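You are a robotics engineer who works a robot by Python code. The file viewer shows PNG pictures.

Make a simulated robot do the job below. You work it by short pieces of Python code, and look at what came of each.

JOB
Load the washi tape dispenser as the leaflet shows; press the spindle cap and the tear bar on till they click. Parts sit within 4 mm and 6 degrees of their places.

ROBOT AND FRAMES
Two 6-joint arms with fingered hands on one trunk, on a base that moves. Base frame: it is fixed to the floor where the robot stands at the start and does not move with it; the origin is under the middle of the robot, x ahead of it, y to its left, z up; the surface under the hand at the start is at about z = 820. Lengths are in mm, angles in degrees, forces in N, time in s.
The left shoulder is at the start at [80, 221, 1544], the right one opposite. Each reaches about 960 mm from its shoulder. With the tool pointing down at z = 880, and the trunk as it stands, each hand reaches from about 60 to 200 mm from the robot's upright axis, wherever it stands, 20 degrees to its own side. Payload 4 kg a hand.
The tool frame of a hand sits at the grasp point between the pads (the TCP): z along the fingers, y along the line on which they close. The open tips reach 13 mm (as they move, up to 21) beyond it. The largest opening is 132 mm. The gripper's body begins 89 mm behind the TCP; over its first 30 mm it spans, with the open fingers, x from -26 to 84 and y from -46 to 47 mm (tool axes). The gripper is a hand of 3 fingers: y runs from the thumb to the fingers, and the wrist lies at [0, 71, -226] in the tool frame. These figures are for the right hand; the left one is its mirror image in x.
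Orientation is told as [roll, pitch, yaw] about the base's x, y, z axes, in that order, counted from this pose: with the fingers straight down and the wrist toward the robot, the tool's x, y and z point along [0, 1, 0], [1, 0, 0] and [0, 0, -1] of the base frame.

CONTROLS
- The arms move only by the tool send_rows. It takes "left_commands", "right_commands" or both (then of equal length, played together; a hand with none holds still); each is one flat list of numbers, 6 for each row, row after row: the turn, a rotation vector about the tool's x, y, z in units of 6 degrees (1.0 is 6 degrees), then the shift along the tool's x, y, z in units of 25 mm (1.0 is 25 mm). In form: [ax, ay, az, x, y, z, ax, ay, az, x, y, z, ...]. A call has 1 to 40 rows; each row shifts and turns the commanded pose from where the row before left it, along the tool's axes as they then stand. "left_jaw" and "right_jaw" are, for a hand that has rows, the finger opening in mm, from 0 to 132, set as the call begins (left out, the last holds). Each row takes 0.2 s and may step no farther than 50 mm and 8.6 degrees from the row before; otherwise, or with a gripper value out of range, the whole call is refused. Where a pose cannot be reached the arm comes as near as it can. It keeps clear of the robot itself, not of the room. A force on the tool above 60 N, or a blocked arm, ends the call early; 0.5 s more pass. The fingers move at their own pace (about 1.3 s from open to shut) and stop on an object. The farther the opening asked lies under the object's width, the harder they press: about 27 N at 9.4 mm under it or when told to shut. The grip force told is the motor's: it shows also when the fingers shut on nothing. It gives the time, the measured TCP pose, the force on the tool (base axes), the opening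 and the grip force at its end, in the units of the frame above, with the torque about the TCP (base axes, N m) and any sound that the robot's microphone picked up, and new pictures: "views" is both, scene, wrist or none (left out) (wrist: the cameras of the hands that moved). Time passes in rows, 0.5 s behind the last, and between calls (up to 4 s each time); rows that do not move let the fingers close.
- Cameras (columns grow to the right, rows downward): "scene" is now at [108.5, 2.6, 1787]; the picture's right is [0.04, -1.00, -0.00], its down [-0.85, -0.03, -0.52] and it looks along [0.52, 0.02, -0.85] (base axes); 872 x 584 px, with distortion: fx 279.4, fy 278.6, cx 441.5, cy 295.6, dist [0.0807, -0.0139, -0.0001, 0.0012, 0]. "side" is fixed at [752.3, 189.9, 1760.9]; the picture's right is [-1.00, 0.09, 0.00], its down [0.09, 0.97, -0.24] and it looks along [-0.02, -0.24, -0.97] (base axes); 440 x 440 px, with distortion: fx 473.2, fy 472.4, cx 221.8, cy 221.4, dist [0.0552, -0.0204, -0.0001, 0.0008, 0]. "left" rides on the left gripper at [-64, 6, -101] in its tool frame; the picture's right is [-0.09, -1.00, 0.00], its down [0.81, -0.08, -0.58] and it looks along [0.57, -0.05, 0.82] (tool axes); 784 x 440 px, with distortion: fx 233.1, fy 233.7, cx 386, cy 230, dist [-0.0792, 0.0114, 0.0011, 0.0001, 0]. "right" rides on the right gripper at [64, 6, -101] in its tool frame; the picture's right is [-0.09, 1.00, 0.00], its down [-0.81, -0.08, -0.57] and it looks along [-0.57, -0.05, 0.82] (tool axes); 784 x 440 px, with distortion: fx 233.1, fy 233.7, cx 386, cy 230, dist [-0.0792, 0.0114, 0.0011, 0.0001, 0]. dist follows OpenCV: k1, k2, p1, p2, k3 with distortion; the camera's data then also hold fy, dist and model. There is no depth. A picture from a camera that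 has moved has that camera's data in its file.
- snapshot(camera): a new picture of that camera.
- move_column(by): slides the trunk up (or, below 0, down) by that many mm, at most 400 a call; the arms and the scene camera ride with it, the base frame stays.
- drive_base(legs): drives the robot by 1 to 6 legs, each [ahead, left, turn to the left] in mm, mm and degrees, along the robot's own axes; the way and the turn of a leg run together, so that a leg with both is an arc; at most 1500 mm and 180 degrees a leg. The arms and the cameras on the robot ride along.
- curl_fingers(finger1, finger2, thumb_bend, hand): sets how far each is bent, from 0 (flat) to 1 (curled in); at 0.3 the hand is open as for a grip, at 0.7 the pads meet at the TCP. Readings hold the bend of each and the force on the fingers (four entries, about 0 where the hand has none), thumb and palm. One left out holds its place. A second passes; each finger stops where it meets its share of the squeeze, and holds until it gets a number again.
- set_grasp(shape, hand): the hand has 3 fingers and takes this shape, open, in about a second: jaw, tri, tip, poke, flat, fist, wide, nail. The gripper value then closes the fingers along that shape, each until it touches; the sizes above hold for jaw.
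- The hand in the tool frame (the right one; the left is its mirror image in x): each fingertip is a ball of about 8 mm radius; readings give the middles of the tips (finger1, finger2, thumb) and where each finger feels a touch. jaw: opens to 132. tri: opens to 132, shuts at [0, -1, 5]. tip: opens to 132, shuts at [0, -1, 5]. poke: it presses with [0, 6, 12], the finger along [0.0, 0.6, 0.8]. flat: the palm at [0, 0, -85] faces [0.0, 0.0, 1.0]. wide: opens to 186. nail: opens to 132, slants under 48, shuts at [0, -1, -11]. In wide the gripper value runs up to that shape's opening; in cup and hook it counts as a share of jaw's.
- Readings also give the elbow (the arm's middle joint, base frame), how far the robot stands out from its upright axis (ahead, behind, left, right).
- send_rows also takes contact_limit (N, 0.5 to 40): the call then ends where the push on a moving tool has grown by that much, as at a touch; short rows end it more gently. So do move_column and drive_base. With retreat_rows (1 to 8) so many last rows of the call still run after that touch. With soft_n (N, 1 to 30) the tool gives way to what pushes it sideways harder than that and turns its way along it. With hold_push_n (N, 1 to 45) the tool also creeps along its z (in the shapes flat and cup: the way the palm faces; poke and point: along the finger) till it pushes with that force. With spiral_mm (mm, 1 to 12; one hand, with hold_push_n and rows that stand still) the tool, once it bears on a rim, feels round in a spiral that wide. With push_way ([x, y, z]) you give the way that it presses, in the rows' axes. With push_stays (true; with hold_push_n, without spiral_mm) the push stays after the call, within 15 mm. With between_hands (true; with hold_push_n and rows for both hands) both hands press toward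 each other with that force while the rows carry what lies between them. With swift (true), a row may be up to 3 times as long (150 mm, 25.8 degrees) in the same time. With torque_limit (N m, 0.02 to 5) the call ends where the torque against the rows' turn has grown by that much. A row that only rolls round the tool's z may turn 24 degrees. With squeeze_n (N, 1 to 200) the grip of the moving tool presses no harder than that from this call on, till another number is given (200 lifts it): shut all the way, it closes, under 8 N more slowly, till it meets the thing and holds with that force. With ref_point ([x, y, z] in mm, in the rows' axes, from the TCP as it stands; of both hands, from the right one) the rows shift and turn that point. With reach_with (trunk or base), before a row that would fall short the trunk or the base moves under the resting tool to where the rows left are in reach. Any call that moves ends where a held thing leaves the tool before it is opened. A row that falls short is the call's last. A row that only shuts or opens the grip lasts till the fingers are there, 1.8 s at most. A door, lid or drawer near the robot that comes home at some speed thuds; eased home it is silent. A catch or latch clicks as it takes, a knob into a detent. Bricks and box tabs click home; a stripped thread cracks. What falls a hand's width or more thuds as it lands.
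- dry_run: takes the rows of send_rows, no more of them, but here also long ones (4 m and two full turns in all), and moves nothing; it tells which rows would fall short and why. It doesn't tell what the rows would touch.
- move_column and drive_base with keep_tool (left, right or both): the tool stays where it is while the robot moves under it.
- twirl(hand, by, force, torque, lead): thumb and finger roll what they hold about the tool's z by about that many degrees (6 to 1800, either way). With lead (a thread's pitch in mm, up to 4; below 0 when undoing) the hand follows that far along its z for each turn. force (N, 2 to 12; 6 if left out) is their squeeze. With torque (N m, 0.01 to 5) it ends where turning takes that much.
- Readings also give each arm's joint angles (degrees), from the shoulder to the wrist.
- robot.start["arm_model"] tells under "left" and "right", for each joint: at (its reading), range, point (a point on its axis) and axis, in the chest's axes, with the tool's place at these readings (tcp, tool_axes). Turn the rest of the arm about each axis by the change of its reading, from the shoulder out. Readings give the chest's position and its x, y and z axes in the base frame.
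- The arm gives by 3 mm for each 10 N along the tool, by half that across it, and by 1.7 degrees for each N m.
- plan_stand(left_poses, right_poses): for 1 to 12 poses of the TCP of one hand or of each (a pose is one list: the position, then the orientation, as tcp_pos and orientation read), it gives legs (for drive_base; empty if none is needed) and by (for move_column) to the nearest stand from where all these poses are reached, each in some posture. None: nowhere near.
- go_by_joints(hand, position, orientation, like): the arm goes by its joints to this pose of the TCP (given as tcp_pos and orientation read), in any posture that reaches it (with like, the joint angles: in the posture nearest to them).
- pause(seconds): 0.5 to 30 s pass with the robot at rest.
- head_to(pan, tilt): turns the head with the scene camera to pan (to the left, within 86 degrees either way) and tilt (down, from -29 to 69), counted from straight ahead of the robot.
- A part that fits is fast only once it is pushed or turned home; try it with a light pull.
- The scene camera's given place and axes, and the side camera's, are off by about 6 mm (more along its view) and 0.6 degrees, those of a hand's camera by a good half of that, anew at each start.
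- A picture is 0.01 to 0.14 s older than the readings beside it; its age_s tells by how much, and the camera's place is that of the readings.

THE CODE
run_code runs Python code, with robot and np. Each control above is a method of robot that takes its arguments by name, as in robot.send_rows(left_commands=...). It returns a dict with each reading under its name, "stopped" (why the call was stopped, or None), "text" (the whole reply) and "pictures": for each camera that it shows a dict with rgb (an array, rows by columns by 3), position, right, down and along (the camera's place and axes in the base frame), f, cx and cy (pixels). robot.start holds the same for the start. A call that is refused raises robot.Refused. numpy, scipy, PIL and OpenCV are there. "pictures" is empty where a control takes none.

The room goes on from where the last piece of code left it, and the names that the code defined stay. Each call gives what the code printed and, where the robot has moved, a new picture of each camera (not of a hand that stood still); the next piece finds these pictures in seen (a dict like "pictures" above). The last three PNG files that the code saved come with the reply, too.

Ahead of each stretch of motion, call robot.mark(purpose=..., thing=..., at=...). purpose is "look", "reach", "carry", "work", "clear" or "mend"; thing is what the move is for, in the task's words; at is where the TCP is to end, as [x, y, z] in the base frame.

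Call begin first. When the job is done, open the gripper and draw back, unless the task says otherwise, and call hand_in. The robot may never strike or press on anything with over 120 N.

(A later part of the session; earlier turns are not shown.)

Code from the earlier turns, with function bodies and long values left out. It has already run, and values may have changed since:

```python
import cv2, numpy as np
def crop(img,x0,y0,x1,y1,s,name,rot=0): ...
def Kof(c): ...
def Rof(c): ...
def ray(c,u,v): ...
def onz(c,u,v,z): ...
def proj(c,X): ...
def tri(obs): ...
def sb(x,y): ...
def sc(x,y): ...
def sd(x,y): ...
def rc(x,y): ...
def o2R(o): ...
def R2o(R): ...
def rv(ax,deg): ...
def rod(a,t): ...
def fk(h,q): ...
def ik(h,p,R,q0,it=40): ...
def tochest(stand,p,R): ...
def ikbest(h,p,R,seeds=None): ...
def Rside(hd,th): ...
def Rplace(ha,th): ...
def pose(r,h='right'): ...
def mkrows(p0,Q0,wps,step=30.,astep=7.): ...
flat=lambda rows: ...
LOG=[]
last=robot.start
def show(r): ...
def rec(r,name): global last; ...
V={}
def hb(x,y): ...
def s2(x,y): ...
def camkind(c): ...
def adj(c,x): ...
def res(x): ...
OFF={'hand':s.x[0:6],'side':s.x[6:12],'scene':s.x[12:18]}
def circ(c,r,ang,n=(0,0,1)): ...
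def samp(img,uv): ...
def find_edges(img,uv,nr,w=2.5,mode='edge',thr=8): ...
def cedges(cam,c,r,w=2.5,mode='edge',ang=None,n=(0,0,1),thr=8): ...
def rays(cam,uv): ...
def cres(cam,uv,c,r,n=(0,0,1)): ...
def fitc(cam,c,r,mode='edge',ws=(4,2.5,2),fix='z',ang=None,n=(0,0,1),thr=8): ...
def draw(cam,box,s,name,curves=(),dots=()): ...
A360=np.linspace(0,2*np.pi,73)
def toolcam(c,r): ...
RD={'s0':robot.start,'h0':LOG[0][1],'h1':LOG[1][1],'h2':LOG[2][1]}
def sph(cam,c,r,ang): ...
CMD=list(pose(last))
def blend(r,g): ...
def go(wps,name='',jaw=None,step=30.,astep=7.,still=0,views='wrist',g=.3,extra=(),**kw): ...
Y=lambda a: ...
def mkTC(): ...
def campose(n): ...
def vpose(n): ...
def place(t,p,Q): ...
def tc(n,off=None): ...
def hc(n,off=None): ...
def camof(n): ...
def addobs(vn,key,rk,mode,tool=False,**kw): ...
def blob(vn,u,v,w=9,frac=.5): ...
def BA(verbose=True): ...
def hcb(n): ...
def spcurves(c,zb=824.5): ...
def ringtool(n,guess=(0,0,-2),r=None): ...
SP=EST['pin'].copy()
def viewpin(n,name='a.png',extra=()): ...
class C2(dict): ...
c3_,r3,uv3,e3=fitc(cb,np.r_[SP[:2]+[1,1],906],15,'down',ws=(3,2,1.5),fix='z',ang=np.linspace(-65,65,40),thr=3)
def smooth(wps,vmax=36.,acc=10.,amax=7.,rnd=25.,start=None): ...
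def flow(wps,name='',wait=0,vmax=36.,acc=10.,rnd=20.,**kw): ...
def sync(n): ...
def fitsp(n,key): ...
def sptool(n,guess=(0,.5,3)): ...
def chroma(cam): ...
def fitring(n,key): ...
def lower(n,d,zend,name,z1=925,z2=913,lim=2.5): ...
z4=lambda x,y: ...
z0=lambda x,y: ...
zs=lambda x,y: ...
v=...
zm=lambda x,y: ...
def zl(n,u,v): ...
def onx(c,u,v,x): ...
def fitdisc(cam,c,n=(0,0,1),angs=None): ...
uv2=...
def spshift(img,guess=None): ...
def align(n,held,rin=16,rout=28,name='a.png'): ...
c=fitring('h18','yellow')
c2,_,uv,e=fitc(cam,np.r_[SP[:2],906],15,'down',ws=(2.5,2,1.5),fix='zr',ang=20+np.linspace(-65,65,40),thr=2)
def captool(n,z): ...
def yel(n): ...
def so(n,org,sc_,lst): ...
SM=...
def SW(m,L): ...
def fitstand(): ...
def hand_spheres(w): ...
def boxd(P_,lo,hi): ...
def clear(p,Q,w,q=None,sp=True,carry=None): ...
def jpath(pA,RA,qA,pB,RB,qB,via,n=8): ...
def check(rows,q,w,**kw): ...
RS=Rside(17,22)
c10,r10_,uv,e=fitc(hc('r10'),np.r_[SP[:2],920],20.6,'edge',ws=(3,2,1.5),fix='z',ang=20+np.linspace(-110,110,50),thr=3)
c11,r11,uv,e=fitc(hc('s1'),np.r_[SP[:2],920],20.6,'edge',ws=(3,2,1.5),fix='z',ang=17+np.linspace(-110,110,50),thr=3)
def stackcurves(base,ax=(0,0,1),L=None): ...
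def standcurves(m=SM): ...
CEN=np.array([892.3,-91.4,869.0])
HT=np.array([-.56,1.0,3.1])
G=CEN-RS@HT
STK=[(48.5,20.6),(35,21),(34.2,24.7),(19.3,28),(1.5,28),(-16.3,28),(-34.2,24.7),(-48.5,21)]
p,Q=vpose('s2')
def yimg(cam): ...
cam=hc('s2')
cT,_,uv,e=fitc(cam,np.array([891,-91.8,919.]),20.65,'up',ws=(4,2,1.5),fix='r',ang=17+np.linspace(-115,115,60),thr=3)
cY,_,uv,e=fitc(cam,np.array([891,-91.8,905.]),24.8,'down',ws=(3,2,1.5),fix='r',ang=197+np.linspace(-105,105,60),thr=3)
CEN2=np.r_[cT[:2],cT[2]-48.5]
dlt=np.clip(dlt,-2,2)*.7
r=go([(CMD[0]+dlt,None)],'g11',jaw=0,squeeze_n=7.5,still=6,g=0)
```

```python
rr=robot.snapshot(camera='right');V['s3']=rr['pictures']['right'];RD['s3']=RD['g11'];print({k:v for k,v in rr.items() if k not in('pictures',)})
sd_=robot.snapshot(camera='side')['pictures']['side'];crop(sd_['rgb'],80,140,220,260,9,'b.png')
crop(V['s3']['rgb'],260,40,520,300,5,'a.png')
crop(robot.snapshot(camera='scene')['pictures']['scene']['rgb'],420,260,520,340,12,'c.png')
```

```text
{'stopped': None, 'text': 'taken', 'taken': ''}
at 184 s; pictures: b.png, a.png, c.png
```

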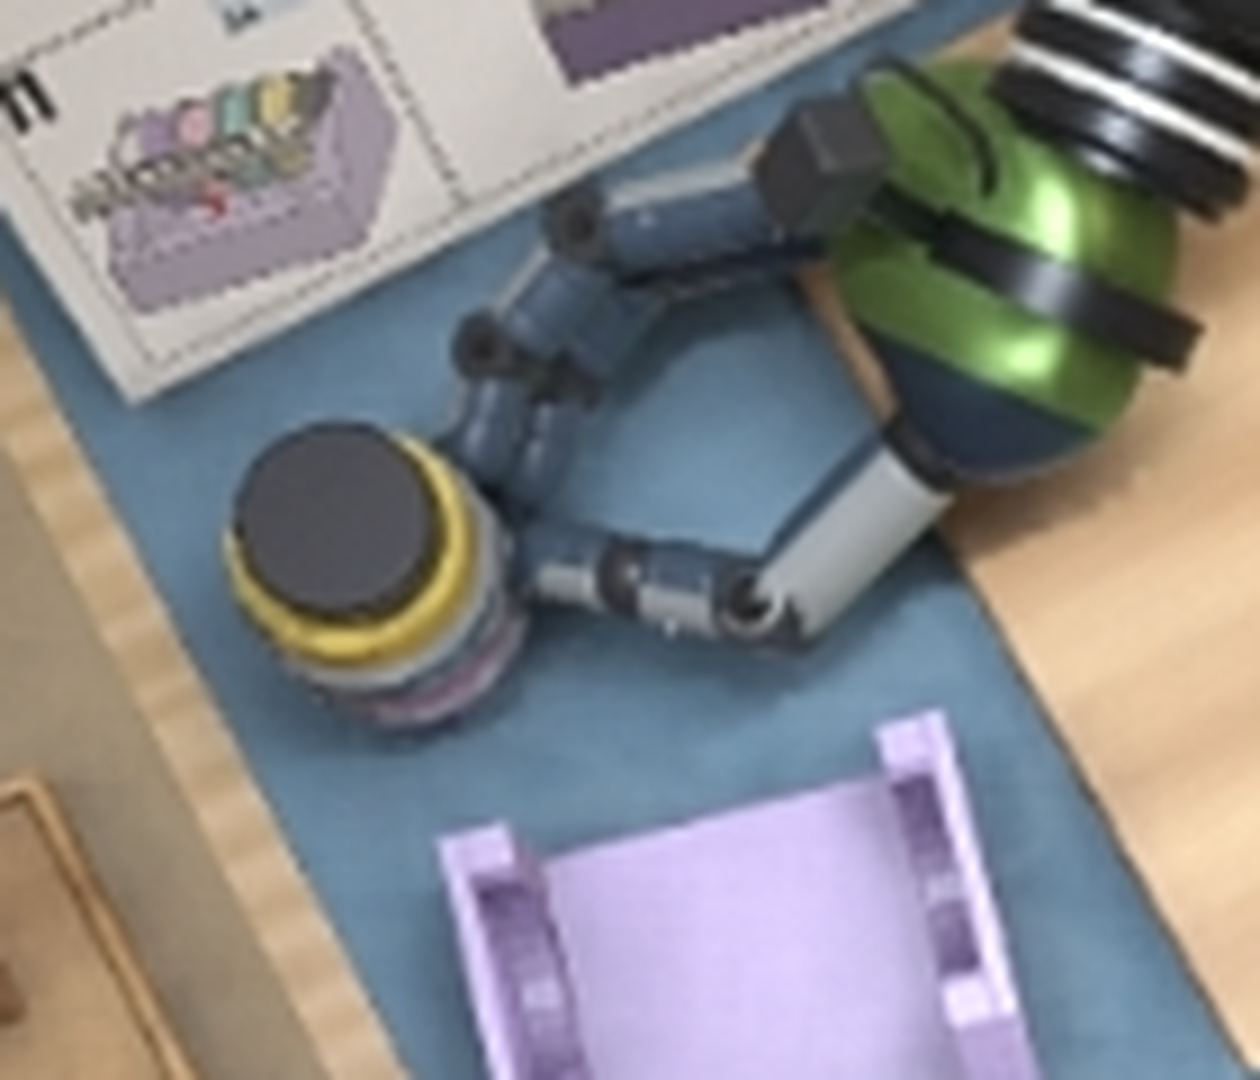

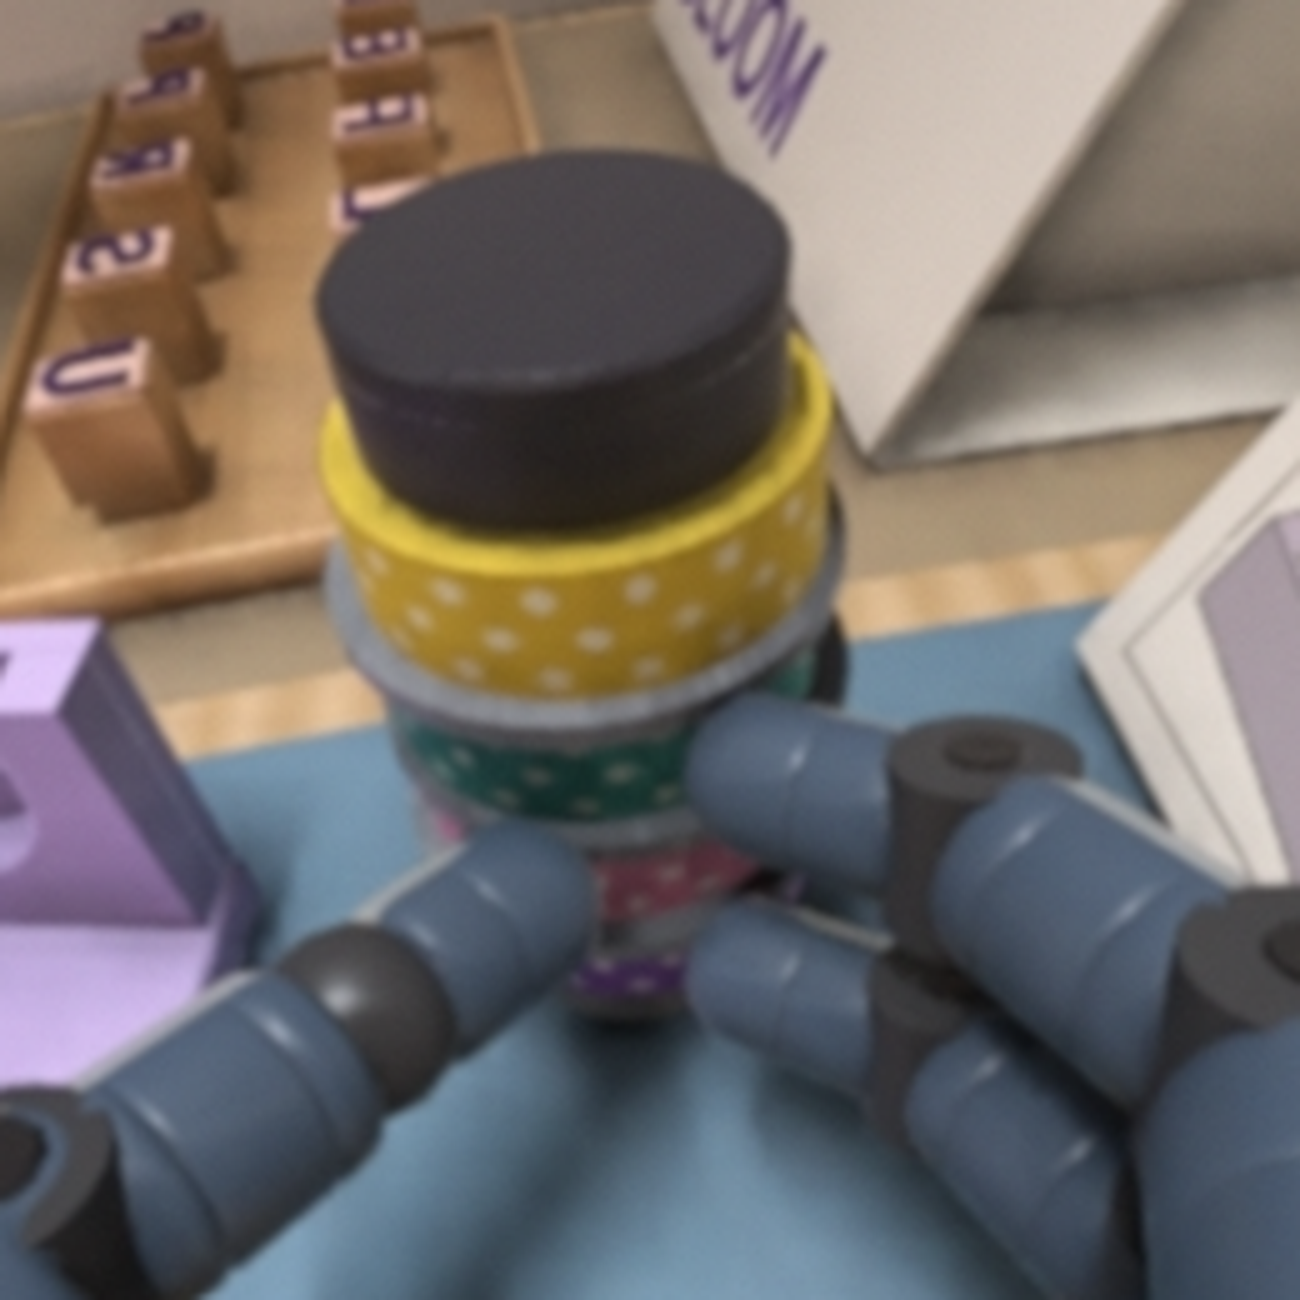

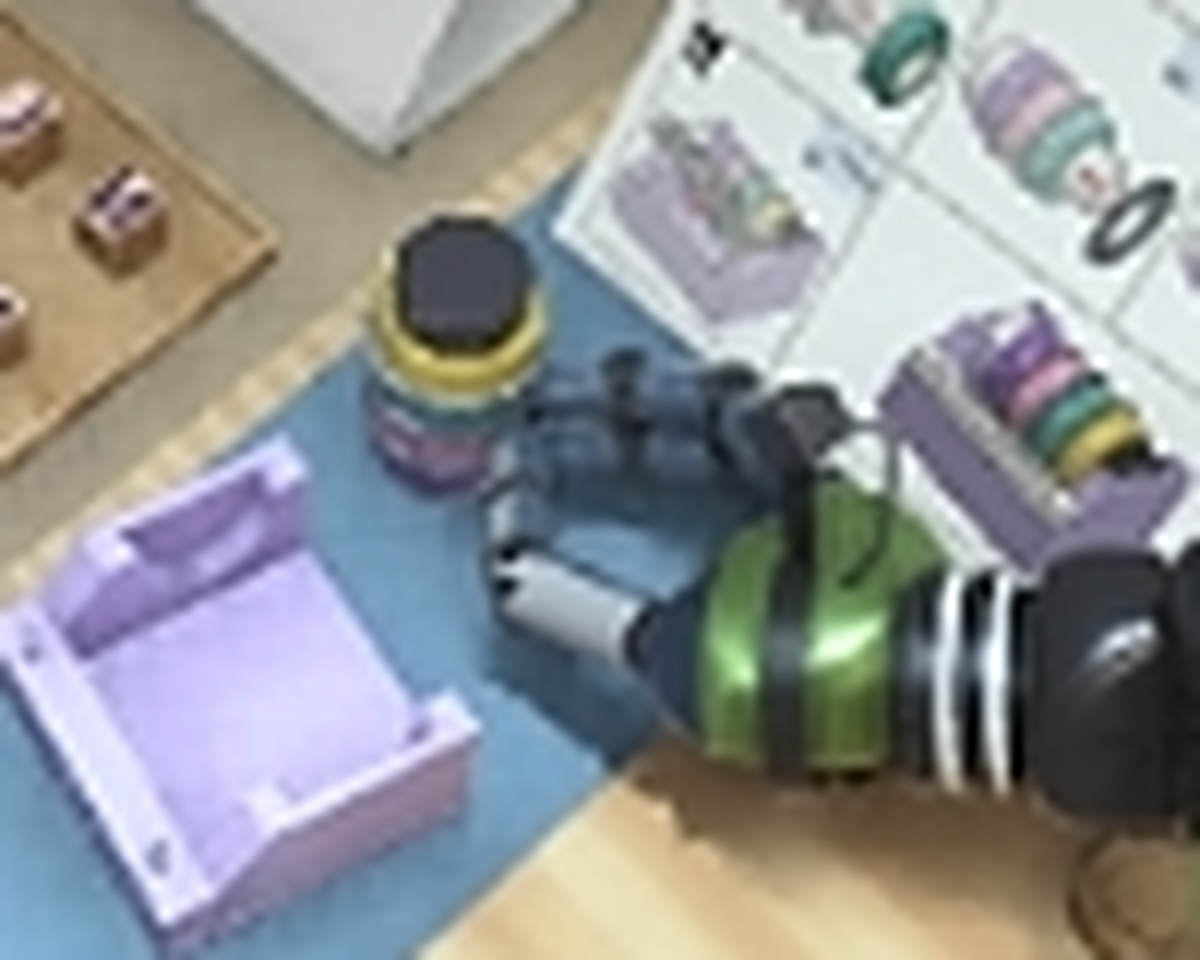

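```python
import inspect
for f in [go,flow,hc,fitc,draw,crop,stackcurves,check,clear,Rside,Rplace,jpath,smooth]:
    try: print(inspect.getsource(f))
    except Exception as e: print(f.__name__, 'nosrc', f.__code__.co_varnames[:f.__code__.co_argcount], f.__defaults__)
print(STK); print(SM); print(SP)
print(list(V.keys())[-8:])
print(last['text'])
```

```text
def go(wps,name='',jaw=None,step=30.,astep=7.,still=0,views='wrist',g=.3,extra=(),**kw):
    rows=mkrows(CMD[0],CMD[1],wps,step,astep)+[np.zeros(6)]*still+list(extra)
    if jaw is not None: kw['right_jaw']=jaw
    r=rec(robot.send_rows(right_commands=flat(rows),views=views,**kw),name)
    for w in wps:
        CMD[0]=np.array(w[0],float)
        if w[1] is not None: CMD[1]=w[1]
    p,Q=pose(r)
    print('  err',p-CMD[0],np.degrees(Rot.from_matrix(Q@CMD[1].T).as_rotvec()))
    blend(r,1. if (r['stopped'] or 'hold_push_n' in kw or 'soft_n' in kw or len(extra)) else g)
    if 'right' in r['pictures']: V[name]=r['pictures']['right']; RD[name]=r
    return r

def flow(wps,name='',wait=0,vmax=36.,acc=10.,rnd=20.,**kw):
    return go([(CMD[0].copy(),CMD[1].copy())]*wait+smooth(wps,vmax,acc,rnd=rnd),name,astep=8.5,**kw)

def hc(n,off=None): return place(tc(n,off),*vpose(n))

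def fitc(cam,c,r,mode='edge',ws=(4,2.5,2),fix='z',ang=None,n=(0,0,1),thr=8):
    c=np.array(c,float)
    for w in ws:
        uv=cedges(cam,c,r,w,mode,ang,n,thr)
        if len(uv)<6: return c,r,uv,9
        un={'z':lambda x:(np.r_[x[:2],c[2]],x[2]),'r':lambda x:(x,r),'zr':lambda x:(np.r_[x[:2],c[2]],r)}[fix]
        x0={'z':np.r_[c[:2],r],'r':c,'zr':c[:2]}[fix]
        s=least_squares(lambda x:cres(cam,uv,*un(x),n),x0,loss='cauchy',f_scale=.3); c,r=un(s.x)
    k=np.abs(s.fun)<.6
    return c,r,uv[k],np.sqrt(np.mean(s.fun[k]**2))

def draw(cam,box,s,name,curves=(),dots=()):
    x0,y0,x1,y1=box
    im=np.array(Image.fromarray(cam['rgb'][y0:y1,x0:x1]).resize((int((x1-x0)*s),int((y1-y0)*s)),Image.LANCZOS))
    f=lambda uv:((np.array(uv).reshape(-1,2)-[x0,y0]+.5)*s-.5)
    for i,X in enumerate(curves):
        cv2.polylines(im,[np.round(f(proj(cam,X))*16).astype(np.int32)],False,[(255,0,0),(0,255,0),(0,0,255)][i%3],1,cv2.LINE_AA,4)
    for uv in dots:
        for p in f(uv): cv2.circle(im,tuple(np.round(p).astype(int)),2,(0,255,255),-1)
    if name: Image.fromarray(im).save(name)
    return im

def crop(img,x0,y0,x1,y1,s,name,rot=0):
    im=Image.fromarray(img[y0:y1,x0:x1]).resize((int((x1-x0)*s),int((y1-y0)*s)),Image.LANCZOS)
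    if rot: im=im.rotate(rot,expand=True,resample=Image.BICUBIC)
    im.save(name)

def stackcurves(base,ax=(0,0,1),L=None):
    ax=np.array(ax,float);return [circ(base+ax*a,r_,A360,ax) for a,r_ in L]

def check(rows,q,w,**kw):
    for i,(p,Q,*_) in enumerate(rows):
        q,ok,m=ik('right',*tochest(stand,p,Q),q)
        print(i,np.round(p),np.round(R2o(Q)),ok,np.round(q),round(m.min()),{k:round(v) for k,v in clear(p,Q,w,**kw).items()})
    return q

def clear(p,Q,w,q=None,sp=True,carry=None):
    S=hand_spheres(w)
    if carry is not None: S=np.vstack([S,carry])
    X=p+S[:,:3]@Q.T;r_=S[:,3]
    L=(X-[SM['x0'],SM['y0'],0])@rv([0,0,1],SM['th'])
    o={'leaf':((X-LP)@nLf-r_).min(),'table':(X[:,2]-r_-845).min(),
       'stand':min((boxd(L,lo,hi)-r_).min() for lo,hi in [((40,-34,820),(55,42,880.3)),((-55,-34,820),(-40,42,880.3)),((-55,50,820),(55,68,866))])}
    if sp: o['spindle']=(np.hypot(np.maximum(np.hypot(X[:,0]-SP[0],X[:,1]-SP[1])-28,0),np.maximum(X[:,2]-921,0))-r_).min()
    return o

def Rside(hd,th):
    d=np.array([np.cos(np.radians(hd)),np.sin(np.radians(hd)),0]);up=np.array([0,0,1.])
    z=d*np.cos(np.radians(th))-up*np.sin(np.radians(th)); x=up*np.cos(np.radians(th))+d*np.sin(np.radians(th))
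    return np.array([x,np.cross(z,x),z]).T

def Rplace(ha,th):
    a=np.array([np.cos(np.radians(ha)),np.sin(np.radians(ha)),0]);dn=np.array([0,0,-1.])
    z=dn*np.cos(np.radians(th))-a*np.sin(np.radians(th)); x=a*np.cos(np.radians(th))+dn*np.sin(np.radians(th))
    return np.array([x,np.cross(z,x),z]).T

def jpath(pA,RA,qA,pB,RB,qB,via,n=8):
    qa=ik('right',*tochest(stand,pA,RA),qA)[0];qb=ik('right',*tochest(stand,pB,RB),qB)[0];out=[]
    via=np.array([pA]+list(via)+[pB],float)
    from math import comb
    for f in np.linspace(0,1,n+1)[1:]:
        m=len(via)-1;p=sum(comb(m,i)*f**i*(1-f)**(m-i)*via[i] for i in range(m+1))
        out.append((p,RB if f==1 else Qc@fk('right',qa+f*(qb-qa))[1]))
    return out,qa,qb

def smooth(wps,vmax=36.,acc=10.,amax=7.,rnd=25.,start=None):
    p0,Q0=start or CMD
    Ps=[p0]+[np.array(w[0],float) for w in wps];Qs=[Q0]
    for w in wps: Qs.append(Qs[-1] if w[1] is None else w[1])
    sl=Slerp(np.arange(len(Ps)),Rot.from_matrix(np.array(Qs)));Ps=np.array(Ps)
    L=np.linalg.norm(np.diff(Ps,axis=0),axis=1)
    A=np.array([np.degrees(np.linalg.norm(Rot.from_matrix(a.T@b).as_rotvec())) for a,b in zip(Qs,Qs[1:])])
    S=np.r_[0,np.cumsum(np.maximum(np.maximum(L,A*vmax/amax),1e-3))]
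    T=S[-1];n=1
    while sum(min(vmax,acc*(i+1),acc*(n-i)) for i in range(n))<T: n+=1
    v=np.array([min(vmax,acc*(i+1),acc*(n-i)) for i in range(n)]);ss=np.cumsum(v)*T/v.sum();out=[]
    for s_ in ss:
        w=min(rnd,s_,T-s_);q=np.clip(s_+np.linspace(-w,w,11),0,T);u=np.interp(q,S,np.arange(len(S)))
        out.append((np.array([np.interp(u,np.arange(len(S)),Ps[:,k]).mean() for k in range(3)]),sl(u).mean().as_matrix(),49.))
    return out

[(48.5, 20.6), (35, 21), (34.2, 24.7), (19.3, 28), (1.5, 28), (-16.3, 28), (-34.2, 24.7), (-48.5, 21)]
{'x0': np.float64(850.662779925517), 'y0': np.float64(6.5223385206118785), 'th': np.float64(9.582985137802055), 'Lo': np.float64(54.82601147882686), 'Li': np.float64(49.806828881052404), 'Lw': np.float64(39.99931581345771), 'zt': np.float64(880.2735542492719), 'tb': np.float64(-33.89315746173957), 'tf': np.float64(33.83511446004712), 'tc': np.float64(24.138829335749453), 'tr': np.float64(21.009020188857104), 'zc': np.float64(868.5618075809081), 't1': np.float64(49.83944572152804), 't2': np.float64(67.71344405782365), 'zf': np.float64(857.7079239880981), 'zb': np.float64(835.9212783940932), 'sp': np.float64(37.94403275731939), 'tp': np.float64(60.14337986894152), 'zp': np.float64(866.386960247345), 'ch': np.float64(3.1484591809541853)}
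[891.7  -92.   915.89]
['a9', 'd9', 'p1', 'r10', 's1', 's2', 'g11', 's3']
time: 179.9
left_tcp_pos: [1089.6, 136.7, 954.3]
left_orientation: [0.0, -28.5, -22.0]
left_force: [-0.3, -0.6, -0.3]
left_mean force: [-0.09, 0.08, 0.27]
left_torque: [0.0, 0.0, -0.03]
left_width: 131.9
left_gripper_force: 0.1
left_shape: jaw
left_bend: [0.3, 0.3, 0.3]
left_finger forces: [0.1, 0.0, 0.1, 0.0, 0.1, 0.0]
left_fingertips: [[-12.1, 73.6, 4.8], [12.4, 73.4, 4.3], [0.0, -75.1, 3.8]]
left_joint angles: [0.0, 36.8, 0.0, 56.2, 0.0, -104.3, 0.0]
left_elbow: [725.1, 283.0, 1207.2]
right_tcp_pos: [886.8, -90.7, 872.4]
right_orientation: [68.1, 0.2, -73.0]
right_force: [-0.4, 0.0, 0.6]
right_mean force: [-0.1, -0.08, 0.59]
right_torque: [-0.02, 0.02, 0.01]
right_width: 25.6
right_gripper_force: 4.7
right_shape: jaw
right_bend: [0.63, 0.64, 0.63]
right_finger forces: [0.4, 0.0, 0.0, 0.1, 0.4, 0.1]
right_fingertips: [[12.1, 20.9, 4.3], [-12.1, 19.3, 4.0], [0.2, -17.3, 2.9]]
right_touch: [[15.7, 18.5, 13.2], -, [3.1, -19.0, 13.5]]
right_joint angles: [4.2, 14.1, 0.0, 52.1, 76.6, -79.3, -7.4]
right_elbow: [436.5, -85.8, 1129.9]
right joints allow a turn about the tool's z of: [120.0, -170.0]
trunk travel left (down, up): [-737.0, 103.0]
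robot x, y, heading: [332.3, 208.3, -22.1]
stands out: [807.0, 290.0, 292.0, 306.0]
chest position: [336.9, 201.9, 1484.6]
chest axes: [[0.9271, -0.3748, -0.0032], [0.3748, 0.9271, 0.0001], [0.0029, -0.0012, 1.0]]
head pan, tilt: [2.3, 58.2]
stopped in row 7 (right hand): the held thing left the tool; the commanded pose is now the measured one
at 184 s; pictures: none, as the robot has not moved
```

```python
r=robot.snapshot(camera='right'); rec(r,'m1'); V['m1']=r['pictures']['right']; RD['m1']=r
print({k:r[k] for k in ['right_width','right_gripper_force','right_finger forces','right_touch','right_fingertips'] if k in r})
sd=robot.snapshot(camera='side')['pictures']['side']; sc=robot.snapshot(camera='scene')['pictures']['scene']
crop(V['m1']['rgb'],150,0,650,440,2.2,'a.png')
S_=adj(sd,OFF['side']); print(proj(S_,np.array([[918,-80,870.]])))
u,v=proj(S_,np.array([[900,-60,870.]]))[0].astype(int)
crop(sd['rgb'],max(u-70,0),v-70,u+70,v+70,7,'b.png')
C_=adj(sc,OFF['scene']);u,v=proj(C_,np.array([[900,-60,870.]]))[0].astype(int)
crop(sc['rgb'],u-70,v-50,u+70,v+50,8,'c.png')
```

```text
Traceback (most recent call last):
  File "code92", line 1, in <module>
    r=robot.snapshot(camera='right'); rec(r,'m1'); V['m1']=r['pictures']['right']; RD['m1']=r
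                                      ~~~^^^^^^^^
  File "code8", line 12, in rec
    last=r; LOG.append((name,r)); show(r); return r
                                  ~~~~^^^
  File "code8", line 5, in show
    print('t',r['time'],'stop',r['stopped'],'| pos',r['right_tcp_pos'],'ori',r['right_orientation'],'F',r['right_force'],'T',r['right_torque'],'w',r['right_width'],'gf',r['right_gripper_force'])
              ~^^^^^^^^
KeyError: 'time'
at 184 s; pictures: none, as the robot has not moved
```

```python
LOG.pop(); last=LOG[-1][1]
r=robot.snapshot(camera='right'); print(r.keys()); V['m1']=r['pictures']['right']; RD['m1']=RD['s3']
sd=robot.snapshot(camera='side')['pictures']['side']; sc=robot.snapshot(camera='scene')['pictures']['scene']
crop(V['m1']['rgb'],150,0,650,440,2.2,'a.png')
S_=adj(sd,OFF['side']); print(proj(S_,np.array([[918,-80,870.]])))
u,v=proj(S_,np.array([[900,-60,870.]]))[0].astype(int)
crop(sd['rgb'],max(u-70,0),v-70,u+70,v+70,7,'b.png')
C_=adj(sc,OFF['scene']);u,v=proj(C_,np.array([[900,-60,870.]]))[0].astype(int)
crop(sc['rgb'],u-70,v-50,u+70,v+50,8,'c.png')
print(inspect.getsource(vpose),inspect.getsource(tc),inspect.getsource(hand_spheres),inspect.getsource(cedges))
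```

```text
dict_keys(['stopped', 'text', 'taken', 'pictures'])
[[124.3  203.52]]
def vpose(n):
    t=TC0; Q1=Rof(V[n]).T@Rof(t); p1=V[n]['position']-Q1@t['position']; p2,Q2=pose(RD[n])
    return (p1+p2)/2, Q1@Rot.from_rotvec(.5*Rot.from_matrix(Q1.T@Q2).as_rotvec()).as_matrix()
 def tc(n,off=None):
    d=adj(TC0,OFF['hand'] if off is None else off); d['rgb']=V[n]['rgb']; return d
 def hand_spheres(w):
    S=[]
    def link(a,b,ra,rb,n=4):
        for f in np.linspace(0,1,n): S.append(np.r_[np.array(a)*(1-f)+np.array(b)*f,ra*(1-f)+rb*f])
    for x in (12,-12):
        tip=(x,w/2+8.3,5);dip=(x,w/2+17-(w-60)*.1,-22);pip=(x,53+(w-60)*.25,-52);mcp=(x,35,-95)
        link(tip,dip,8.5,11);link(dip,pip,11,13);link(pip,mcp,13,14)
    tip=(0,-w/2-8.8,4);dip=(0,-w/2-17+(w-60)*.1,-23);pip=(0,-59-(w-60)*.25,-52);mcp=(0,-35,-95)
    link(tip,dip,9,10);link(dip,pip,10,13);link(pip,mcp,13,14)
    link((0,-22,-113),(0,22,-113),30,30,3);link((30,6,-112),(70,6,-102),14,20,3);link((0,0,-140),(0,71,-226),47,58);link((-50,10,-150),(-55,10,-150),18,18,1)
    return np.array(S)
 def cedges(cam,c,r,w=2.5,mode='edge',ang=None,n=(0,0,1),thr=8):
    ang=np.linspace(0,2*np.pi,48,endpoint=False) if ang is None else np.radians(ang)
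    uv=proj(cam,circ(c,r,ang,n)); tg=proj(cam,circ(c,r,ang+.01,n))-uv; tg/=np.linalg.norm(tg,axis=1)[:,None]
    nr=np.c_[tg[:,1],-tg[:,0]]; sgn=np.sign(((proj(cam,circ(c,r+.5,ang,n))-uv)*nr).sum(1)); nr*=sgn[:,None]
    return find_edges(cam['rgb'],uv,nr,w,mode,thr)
at 184 s; pictures: a.png, b.png, c.png
```

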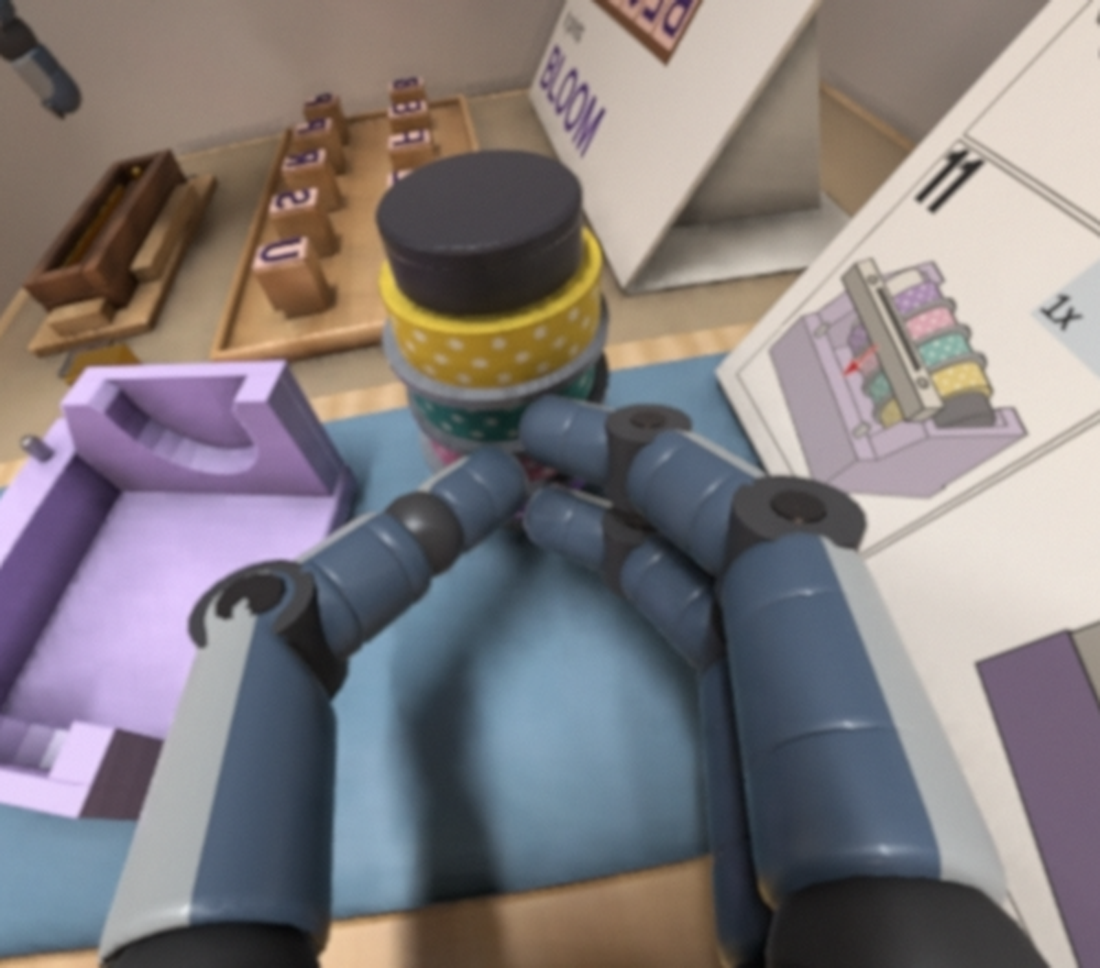

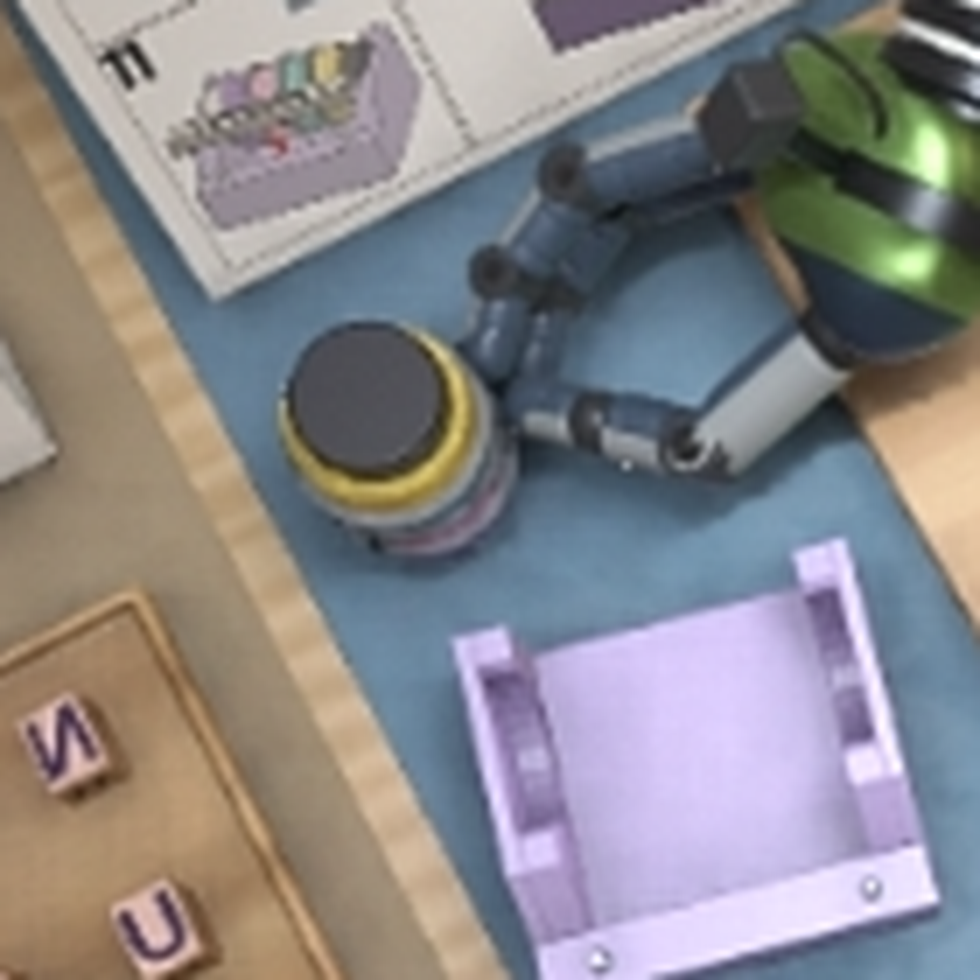

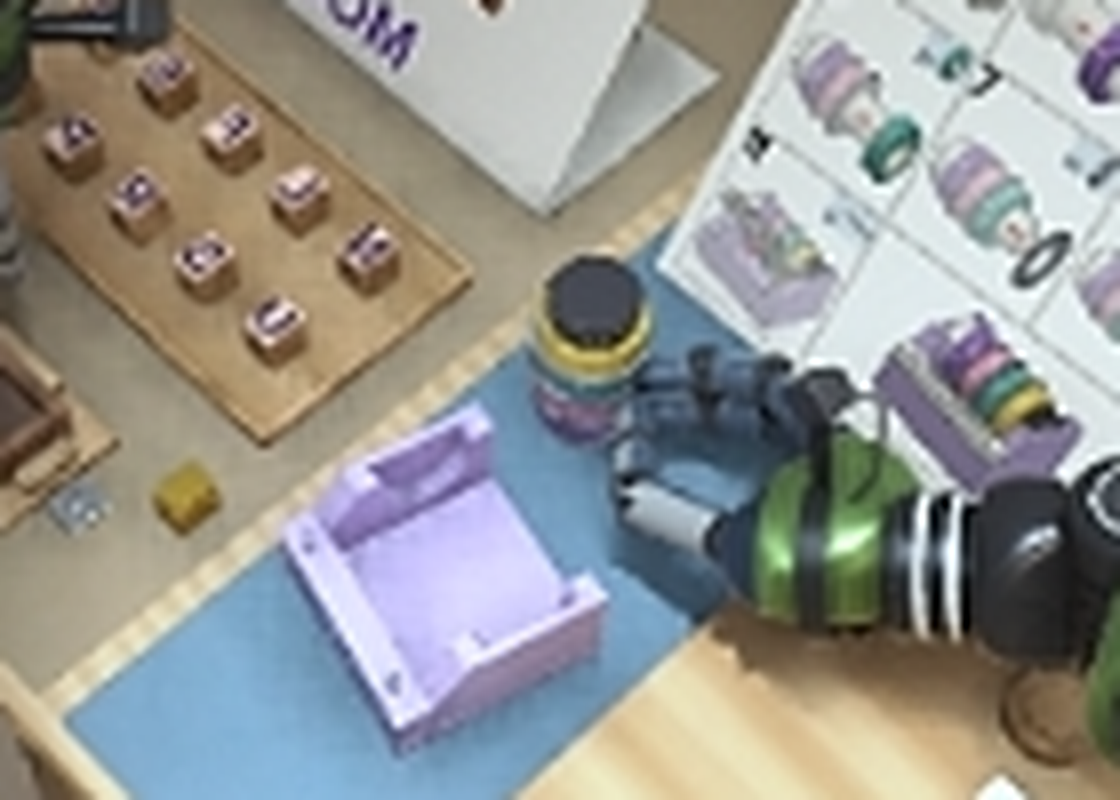

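```python
H=hc('m1')
c0=onz(H,np.array([[150+480/2.2,203/2.2]]),920.)[0]; print(c0)
c,r_,uv,rms=fitc(H,c0,20.65,ws=(8,5,3,2),fix='r',thr=4); print('hand r fixed',c,r_,len(uv),rms)
c2,r2,uv2,rms=fitc(H,c0,20.65,ws=(8,5,3,2),fix='z',thr=4); print('hand z fixed',c2,r2,len(uv2),rms)
u,v=proj(S_,np.array([[900,-60,870.]]))[0].astype(int)
c1=onz(S_,np.array([[u-70+367/7,v-70+395/7]]),920.)[0]; print(c1)
c3,r3,uv3,rms=fitc(S_,c1,20.65,ws=(3,2,1.5),fix='zr',thr=4); print('side',c3,r3,len(uv3),rms)
base=np.r_[c2[:2],920-48.5]
draw(H,(290,50,460,260),5,'a.png',stackcurves(base,L=STK),[uv2])
draw(S_,(u-45,v-40,u+25,v+30),13,'b.png',stackcurves(np.r_[c3[:2],871.5],L=STK),[uv3])
```

```text
Traceback (most recent call last):
  File "code94", line 2, in <module>
    c0=onz(H,np.array([[150+480/2.2,203/2.2]]),920.)[0]; print(c0)
       ~~~^^^^^^^^^^^^^^^^^^^^^^^^^^^^^^^^^^^^^^^^^^
TypeError: onz() missing 1 required positional argument: 'z'
at 184 s; pictures: none, as the robot has not moved
```

```python
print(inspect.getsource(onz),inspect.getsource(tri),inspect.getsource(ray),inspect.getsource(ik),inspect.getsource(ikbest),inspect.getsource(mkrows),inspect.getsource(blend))
H=hc('m1')
c0=onz(H,150+480/2.2,203/2.2,920.); print(c0)
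c,r_,uv,rms=fitc(H,c0,20.65,ws=(8,5,3,2),fix='r',thr=4); print('hand r fixed',c,r_,len(uv),rms)
c2,r2,uv2,rms=fitc(H,c0,20.65,ws=(8,5,3,2),fix='z',thr=4); print('hand z fixed',c2,r2,len(uv2),rms)
u,v=proj(S_,np.array([[900,-60,870.]]))[0].astype(int)
c1=onz(S_,u-70+367/7,v-70+395/7,920.); print(c1)
c3,r3,uv3,rms=fitc(S_,c1,20.65,ws=(3,2,1.5),fix='zr',thr=4); print('side',c3,r3,len(uv3),rms)
base=np.r_[c2[:2],920-48.5]
draw(H,(290,50,460,260),5,'a.png',stackcurves(base,L=STK),[uv2])
draw(S_,(u-45,v-40,u+25,v+30),13,'b.png',stackcurves(np.r_[c3[:2],871.5],L=STK),[uv3])
```

```text
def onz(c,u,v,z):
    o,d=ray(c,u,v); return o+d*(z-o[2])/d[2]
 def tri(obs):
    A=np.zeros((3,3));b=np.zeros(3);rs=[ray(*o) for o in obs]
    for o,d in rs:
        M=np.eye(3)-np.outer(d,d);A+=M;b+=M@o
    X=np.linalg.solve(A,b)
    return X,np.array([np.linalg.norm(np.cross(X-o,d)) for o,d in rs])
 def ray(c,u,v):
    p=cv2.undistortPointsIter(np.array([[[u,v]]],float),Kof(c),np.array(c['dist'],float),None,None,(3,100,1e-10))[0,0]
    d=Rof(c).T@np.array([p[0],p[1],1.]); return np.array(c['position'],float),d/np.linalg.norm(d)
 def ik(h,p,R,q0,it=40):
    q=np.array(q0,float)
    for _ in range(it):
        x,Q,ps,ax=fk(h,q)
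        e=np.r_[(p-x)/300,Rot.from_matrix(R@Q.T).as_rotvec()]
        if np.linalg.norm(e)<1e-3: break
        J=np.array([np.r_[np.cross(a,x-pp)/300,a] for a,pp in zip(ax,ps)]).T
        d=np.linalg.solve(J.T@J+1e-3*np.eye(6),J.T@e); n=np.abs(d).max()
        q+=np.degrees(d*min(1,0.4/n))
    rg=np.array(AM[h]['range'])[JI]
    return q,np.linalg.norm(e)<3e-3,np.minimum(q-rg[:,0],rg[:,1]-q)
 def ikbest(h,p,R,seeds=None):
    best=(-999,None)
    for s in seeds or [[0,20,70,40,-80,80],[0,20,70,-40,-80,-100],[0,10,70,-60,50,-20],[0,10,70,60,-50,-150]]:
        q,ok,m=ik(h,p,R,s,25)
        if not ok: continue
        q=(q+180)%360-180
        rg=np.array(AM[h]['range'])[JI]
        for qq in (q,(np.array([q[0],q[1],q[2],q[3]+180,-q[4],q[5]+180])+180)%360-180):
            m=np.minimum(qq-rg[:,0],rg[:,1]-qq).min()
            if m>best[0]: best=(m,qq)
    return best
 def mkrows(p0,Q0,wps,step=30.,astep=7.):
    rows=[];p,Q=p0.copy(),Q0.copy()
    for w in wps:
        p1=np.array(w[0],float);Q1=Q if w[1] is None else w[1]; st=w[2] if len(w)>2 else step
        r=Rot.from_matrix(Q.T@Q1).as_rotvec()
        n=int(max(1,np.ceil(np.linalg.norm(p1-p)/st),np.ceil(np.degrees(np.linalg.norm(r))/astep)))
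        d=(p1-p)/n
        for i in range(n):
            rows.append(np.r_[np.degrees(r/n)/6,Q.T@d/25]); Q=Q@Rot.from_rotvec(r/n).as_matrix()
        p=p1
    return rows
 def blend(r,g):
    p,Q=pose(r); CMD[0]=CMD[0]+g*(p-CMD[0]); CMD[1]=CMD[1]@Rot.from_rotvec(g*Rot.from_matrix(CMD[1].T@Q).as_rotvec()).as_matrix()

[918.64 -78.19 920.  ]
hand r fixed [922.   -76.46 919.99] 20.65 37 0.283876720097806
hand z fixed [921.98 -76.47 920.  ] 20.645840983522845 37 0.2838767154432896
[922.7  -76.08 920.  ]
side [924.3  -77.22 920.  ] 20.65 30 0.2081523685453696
at 184 s; pictures: a.png, b.png
```

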